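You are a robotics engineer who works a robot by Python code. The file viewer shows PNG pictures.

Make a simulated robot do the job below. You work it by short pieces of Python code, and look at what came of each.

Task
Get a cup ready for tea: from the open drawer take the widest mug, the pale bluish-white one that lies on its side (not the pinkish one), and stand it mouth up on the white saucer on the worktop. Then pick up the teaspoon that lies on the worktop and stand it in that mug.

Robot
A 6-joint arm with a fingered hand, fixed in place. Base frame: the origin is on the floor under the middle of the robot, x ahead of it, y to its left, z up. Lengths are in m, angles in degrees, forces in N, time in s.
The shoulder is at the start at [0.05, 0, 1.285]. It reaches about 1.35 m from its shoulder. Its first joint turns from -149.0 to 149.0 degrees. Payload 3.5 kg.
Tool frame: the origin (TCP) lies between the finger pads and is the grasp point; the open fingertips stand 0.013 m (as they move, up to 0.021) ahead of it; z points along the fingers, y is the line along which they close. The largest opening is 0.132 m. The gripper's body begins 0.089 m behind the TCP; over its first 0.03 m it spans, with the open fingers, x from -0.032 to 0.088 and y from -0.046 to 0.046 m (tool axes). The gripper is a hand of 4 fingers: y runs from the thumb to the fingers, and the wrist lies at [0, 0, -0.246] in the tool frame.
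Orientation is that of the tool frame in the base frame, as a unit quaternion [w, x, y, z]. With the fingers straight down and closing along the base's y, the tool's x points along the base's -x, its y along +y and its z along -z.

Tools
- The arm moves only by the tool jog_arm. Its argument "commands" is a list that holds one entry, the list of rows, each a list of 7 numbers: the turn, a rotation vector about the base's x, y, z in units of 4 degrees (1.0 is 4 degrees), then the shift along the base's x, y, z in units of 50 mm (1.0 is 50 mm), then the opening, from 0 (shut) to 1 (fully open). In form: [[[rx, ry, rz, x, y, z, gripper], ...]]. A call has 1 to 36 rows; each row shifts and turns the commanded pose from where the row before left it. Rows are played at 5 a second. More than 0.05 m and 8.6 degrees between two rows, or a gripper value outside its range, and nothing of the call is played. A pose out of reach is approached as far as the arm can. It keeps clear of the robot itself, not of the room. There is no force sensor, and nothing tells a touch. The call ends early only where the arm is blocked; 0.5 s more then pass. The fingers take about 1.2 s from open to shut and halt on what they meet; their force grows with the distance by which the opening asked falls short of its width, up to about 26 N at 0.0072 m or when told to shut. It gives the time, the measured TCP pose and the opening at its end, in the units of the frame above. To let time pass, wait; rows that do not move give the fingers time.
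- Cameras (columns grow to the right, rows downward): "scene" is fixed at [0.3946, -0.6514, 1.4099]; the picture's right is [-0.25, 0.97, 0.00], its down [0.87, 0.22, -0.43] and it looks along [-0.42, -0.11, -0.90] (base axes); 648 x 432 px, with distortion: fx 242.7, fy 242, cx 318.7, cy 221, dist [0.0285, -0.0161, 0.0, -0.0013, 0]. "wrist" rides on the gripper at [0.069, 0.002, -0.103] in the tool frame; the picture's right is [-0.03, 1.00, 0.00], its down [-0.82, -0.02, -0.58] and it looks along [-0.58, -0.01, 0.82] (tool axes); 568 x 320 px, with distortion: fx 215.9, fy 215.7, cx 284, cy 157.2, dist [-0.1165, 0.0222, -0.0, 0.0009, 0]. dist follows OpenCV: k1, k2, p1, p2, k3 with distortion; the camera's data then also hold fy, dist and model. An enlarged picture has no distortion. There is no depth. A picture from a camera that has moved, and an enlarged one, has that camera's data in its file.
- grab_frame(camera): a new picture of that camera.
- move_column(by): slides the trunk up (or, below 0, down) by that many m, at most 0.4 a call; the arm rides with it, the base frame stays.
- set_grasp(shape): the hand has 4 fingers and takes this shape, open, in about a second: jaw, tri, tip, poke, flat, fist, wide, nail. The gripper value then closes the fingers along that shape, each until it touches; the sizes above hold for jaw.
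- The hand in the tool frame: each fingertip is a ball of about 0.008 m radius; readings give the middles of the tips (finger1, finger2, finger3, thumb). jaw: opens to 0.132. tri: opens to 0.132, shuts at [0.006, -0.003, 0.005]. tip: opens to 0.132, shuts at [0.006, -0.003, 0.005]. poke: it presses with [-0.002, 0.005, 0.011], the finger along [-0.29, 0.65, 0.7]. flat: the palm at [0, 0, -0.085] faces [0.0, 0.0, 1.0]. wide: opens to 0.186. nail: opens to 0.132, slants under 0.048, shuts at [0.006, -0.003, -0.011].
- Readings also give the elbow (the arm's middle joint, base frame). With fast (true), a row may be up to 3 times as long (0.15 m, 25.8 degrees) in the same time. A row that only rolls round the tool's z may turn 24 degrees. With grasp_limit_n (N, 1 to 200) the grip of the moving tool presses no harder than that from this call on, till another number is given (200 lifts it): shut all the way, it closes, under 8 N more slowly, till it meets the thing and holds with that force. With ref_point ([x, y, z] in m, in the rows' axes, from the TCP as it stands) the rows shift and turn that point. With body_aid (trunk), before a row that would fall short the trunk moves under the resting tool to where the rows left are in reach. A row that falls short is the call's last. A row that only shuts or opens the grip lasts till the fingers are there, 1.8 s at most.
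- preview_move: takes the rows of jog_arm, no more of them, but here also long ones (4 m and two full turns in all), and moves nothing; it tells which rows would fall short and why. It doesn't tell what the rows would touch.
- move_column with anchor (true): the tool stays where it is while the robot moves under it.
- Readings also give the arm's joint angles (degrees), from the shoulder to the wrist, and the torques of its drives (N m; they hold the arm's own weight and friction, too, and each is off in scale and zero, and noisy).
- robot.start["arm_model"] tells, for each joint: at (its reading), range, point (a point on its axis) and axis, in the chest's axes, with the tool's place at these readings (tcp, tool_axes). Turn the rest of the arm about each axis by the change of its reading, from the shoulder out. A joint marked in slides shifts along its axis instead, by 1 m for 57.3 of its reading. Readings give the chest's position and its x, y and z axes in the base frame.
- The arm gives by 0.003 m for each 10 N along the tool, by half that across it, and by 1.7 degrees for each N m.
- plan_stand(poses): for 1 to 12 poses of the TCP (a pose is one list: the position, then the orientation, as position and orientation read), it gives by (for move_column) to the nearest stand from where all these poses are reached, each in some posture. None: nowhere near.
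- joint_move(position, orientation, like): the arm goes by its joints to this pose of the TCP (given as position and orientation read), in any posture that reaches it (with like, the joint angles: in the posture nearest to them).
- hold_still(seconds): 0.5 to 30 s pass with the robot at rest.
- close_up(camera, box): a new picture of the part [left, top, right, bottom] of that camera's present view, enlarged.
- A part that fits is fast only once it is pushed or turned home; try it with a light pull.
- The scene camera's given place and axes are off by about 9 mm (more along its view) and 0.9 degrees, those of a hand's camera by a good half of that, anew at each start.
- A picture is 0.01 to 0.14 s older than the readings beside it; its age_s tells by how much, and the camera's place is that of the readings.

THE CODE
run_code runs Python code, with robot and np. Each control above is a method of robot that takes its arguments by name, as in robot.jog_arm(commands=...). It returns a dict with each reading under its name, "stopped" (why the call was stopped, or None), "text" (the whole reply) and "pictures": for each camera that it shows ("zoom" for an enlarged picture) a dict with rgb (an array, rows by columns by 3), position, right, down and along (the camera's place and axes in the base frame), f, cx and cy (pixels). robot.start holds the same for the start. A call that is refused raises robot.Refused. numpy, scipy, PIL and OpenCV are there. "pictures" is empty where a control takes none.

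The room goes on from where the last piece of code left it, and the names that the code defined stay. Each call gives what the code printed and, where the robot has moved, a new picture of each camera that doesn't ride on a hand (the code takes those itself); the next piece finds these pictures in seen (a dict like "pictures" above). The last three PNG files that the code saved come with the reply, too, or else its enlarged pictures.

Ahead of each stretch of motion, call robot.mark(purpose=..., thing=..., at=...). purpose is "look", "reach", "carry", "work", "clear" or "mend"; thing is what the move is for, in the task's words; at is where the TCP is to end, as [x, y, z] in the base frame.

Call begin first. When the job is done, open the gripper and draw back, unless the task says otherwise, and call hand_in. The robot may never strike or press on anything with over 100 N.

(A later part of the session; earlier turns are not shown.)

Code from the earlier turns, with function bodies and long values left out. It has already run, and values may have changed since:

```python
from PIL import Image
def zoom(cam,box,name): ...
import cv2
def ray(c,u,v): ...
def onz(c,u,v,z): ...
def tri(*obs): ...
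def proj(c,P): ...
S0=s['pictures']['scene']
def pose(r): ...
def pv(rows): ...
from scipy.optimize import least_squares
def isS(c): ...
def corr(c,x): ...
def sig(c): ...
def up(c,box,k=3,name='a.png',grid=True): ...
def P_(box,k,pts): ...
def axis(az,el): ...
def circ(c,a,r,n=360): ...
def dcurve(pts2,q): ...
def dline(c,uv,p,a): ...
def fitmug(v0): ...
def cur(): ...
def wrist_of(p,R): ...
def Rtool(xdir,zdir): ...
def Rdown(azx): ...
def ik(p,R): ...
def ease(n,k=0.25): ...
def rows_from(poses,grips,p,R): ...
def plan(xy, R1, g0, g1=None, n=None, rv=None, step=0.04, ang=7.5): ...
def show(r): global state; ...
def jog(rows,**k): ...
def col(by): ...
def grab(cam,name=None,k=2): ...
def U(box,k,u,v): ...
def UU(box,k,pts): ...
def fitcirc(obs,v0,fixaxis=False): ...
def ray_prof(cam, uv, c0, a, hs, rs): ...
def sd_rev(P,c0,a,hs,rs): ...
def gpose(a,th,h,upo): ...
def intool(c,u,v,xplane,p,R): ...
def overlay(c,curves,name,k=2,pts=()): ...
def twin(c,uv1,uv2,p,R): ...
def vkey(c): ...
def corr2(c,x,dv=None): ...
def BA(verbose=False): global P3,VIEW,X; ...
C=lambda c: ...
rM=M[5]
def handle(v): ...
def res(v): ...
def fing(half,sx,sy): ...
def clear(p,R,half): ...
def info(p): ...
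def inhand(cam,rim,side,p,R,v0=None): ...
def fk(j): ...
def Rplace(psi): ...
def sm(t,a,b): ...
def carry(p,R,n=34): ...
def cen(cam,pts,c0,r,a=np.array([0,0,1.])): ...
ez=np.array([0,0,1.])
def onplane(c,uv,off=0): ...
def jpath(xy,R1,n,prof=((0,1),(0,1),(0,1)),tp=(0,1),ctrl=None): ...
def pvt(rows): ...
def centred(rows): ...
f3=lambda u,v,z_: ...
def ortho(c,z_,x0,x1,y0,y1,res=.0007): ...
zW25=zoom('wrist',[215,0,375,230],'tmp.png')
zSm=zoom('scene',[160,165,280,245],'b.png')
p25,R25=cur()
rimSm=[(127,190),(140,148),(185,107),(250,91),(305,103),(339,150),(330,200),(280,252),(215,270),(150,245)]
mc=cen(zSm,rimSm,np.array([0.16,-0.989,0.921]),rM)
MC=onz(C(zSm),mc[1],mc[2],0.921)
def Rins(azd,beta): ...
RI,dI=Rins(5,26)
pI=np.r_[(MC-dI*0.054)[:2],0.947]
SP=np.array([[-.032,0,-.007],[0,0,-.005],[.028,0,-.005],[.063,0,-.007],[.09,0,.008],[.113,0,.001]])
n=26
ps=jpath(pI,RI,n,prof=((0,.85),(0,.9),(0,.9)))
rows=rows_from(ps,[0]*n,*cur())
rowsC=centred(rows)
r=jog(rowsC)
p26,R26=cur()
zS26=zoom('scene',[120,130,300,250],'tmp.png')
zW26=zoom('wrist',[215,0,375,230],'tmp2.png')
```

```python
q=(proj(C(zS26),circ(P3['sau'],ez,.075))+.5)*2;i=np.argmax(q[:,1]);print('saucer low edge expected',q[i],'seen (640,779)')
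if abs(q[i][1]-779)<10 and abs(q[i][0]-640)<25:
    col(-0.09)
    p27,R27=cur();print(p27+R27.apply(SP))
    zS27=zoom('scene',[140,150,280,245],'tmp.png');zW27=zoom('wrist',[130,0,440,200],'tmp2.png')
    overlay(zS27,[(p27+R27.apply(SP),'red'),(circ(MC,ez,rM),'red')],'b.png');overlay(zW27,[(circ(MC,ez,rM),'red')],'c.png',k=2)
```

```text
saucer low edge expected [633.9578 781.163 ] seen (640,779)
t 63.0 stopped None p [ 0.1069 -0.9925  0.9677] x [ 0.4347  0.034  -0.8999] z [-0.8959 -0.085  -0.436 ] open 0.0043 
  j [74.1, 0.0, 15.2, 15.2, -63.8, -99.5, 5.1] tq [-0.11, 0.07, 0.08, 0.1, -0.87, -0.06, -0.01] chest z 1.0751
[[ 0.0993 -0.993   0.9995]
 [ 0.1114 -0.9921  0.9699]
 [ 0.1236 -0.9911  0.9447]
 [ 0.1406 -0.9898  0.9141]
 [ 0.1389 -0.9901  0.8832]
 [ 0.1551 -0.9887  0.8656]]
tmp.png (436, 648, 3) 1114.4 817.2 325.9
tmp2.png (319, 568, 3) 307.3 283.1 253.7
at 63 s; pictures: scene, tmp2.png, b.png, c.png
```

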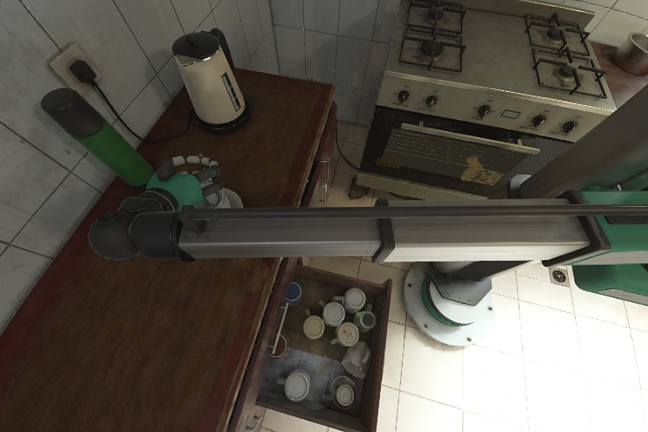

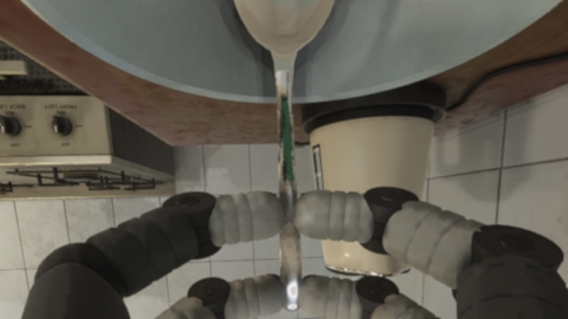

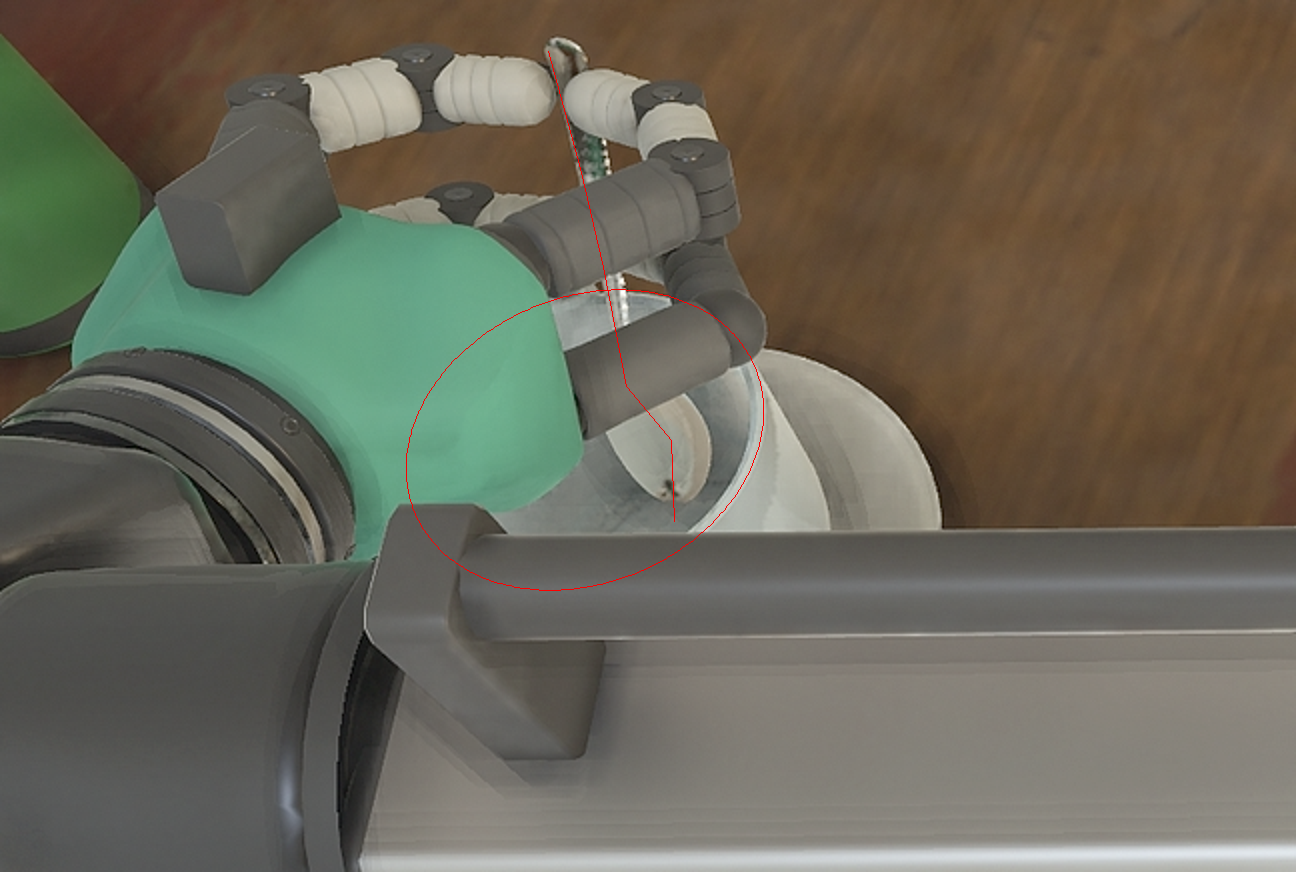

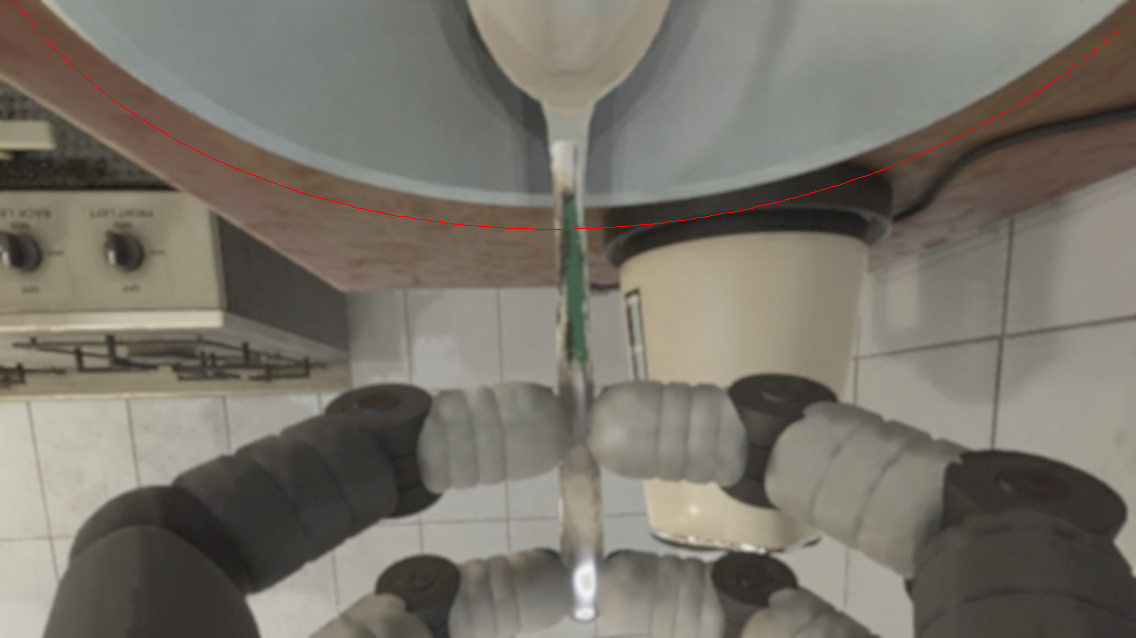

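```python
rim27=UU((0,0),2,[(42,2),(120,72),(220,137),(340,182),(450,202),(530,207),(640,203),(760,184),(880,148),(1000,92),(1120,5)])
K=C(zW27);o=least_squares(lambda v:[dcurve(proj(K,circ(v,ez,rM)[:]),np.array(p)) for p in rim27],MC,x_scale=.001);MC2=o.x;print(MC2,np.round(o.fun,1))
rimP=np.concatenate([circ(MC2,ez,rr) for rr in(rM,rM-.004)])
for dz in(0,-.018,-.021,-.024,-.027):
    Q=R27.inv().apply(rimP-(p27+[0,0,dz]));out=[]
    for half in(0.0,0.012):
        F=np.array([[.018,sy*(y+half),z_] for sy in(-1,1) for y,z_ in[(.009,-.012),(.02,-.014),(.031,-.017),(.042,-.03),(.05,-.045)]]);rr=np.tile([.009,.009,.012,.01,.014],2)
        out.append(round(float((np.linalg.norm(F[:,None]-Q[None],axis=2).min(1)-rr).min()),4))
    S_=np.array([SP[2]+(SP[3]-SP[2])*t for t in np.linspace(-.5,1,30)])
    print(dz,'fingers',out,'camera',round(Q[:,2].min()+.089,4),'handle',round(np.linalg.norm(S_[:,None]-Q[None],axis=2).min(),4),'tip under rim',round(MC2[2]-(p27+R27.apply([.113,0,.005]))[2]-dz,4))
```

```text
[ 0.1619 -0.989   0.9183] [0.3 0.4 1.4 1.1 0.1 0.9 1.1 0.7 0.  0.9 0.1]
0 fingers [0.0284, 0.0293] camera 0.02 handle 0.0155 tip under rim 0.0545
-0.018 fingers [0.0104, 0.0113] camera 0.0122 handle 0.0067 tip under rim 0.0725
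-0.021 fingers [0.0074, 0.0084] camera 0.0109 handle 0.0053 tip under rim 0.0755
-0.024 fingers [0.0044, 0.0054] camera 0.0096 handle 0.0038 tip under rim 0.0785
-0.027 fingers [0.0014, 0.0024] camera 0.0082 handle 0.0025 tip under rim 0.0815
at 63 s; pictures: none, as the robot has not moved
```

```python
r=col(-0.0215);print(r['fingertips'])
p28,R28=cur();zS28=zoom('scene',[140,150,280,245],'b.png');zW28=zoom('wrist',[130,0,440,200],'tmp2.png');overlay(zW28,[(circ(MC2,ez,rM),'red')],'c.png',k=2)
```

```text
t 63.7 stopped None p [ 0.106  -0.9947  0.946 ] x [ 0.4333  0.0322 -0.9007] z [-0.8968 -0.0839 -0.4345] open 0.0043 
  j [74.1, 0.0, 15.2, 15.2, -63.8, -99.5, 5.1] tq [-0.31, 0.01, 0.15, 0.16, -1.04, -0.13, -0.04] chest z 1.0539
[[0.0182, 0.0083, -0.0124], [-0.0177, 0.0095, -0.0119], [-0.0178, -0.0096, -0.0099], [0.0177, -0.0096, -0.0109]]
b.png (436, 648, 3) 1114.4 817.2 325.9
tmp2.png (319, 568, 3) 307.3 283.1 253.7
at 64 s; pictures: scene, b.png, tmp2.png, c.png
```

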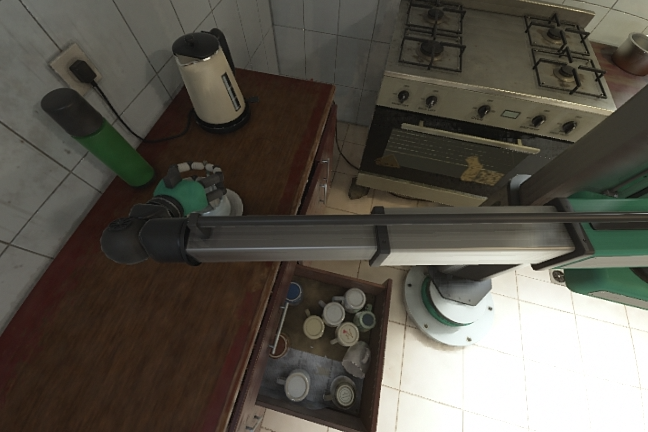

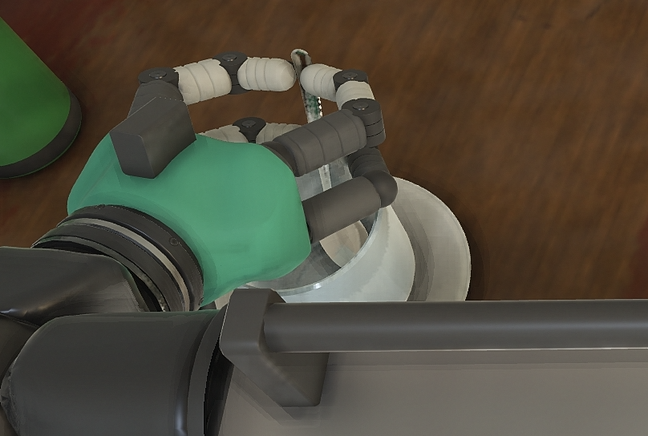

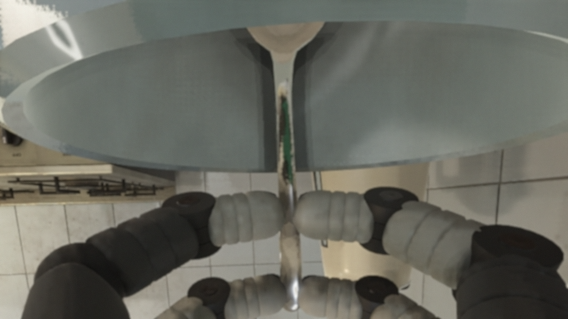

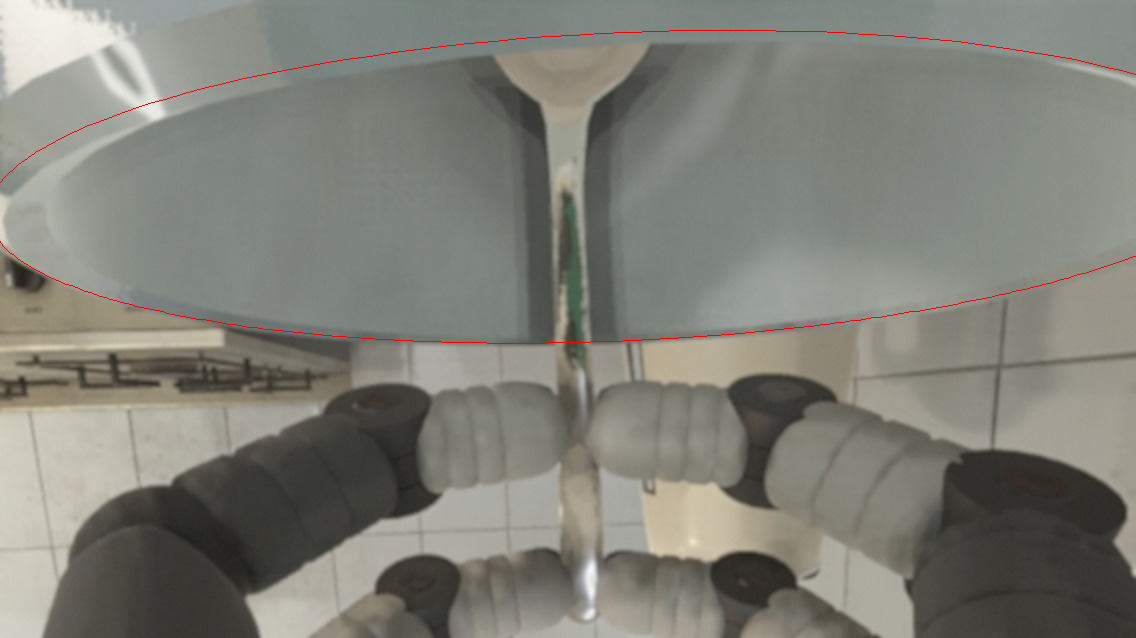

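```python
robot.mark(purpose='clear',thing='teaspoon',at=[float(p28[0]),float(p28[1]),float(p28[2]+0.12)])
r=jog([[0,0,0,0,0,0,0.22],[0,0,0,0,0,0,0.22]]);print(r['fingertips'])
zS29=zoom('scene',[140,150,280,245],'b.png');zW29=zoom('wrist',[130,0,440,200],'tmp2.png');overlay(zW29,[],'c.png',k=2)
```

```text
t 65.2 stopped None p [ 0.1071 -0.9939  0.9467] x [ 0.4333  0.0322 -0.9007] z [-0.8968 -0.0839 -0.4345] open 0.027 
  j [74.1, 0.0, 15.2, 15.2, -63.8, -99.5, 5.1] tq [-0.03, 0.04, 0.0, 0.03, -0.91, -0.1, -0.02] chest z 1.0537
[[0.0179, 0.0221, -0.0111], [-0.018, 0.022, -0.011], [-0.018, -0.0225, -0.011], [0.0184, -0.0231, -0.0106]]
b.png (436, 648, 3) 1114.4 817.2 325.9
tmp2.png (319, 568, 3) 307.3 283.1 253.7
at 65 s; pictures: scene, b.png, tmp2.png, c.png
```

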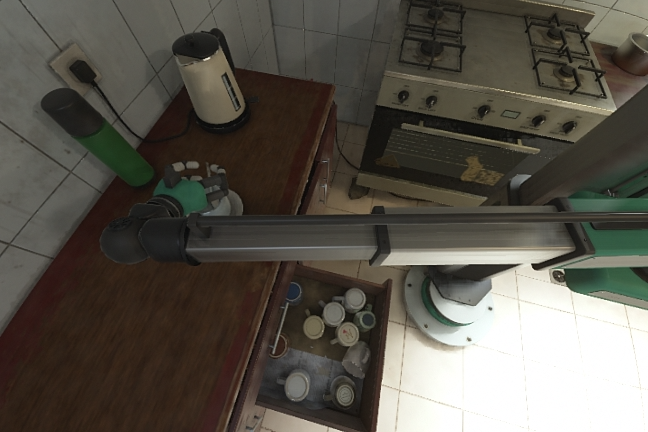

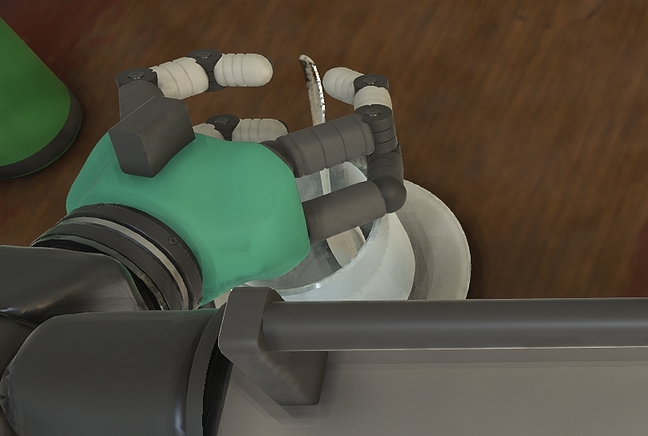

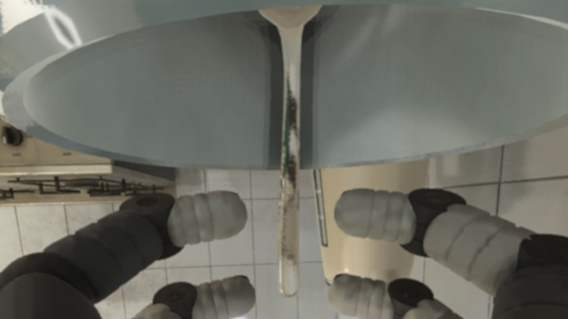

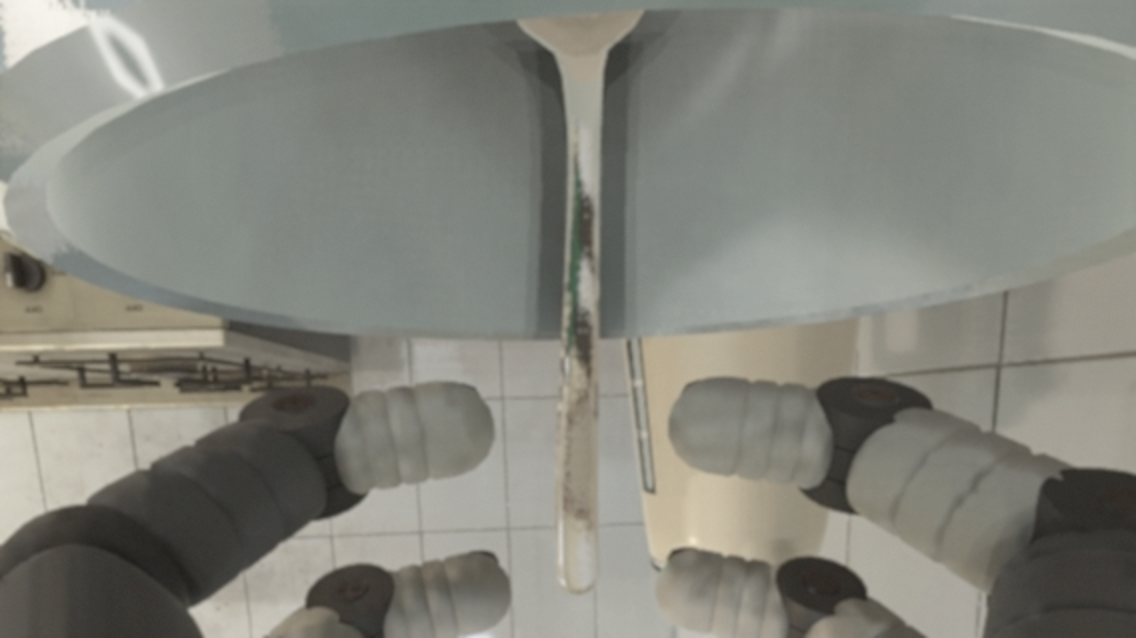

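```python
robot.mark(purpose='clear',thing='teaspoon',at=[0.107,-0.72,1.056])
col(0.11)
p,R=cur();rows,ps=plan([p[0],-0.72],R,0.22,1.0,step=0.035)
t=pvt(rows);print(len(rows),t)
if not t.startswith('every'): rows=centred(rows)
if rows: r=jog(rows)
zF=zoom('scene',[150,150,285,245],'a.png');zFd=zoom('scene',[250,260,410,432],'b.png')
d=cv2.absdiff(grab('scene')['rgb'],S0['rgb']);Image.fromarray(np.clip(d.astype(int)*3,0,255).astype('uint8')).save('c.png')
```

```text
t 67.0 stopped None p [ 0.1067 -0.9926  1.0561] x [ 0.4332  0.0354 -0.9006] z [-0.8971 -0.0789 -0.4347] open 0.027 
  j [74.1, 0.0, 15.3, 15.2, -63.7, -99.6, 5.0] tq [-0.3, 0.02, 0.05, 0.1, -0.98, -0.13, -0.03] chest z 1.1635
10 every row is in reach
t 69.6 stopped None p [ 0.1064 -0.7209  1.0583] x [ 0.4398  0.0336 -0.8975] z [-0.8937 -0.0821 -0.441 ] open 0.1311 
  j [68.4, 0.0, 7.8, 7.8, -63.0, -104.6, 7.6] tq [0.38, 0.04, 0.55, 0.25, -0.85, -0.21, -0.04] chest z 1.1652
a.png (436, 648, 3) 1114.4 783.4 325.9
b.png (436, 648, 3) 622.1 294.9 -100.0
at 70 s; pictures: scene, a.png, b.png, c.png
```

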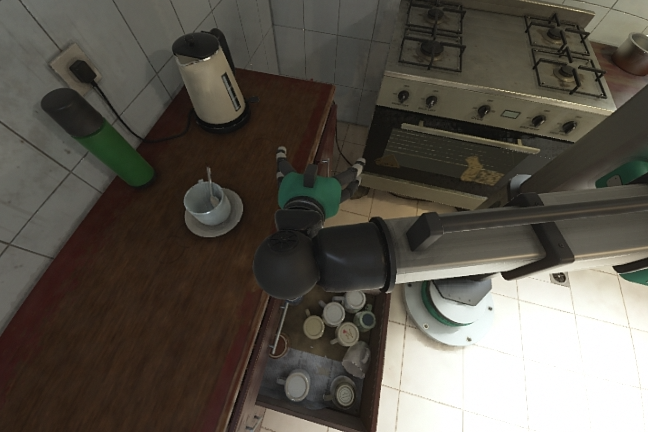

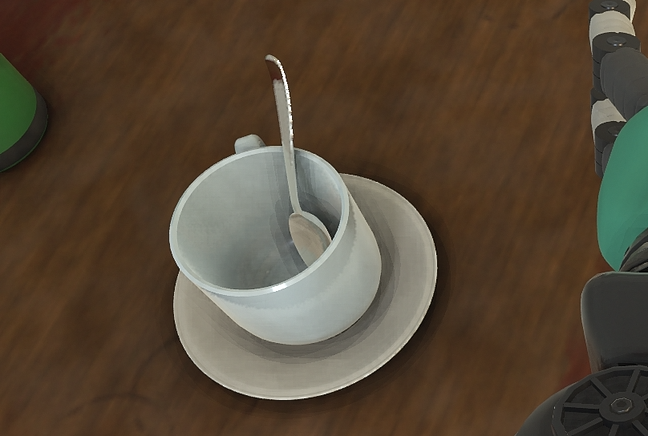

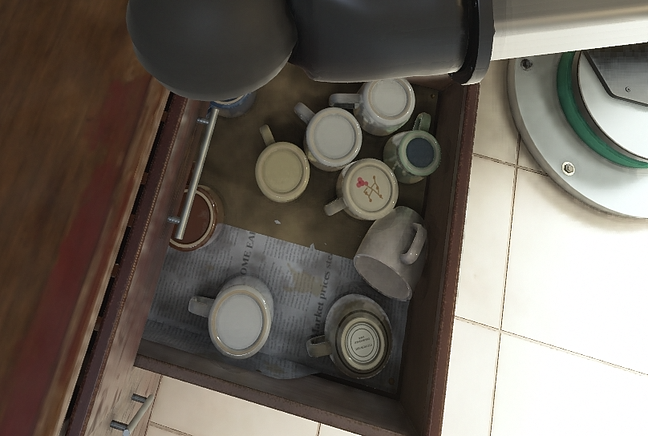

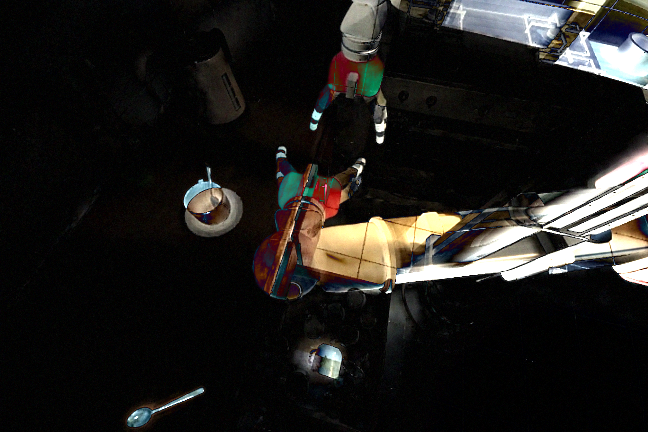

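Request:
hand_in()

```text
Handed in.
```

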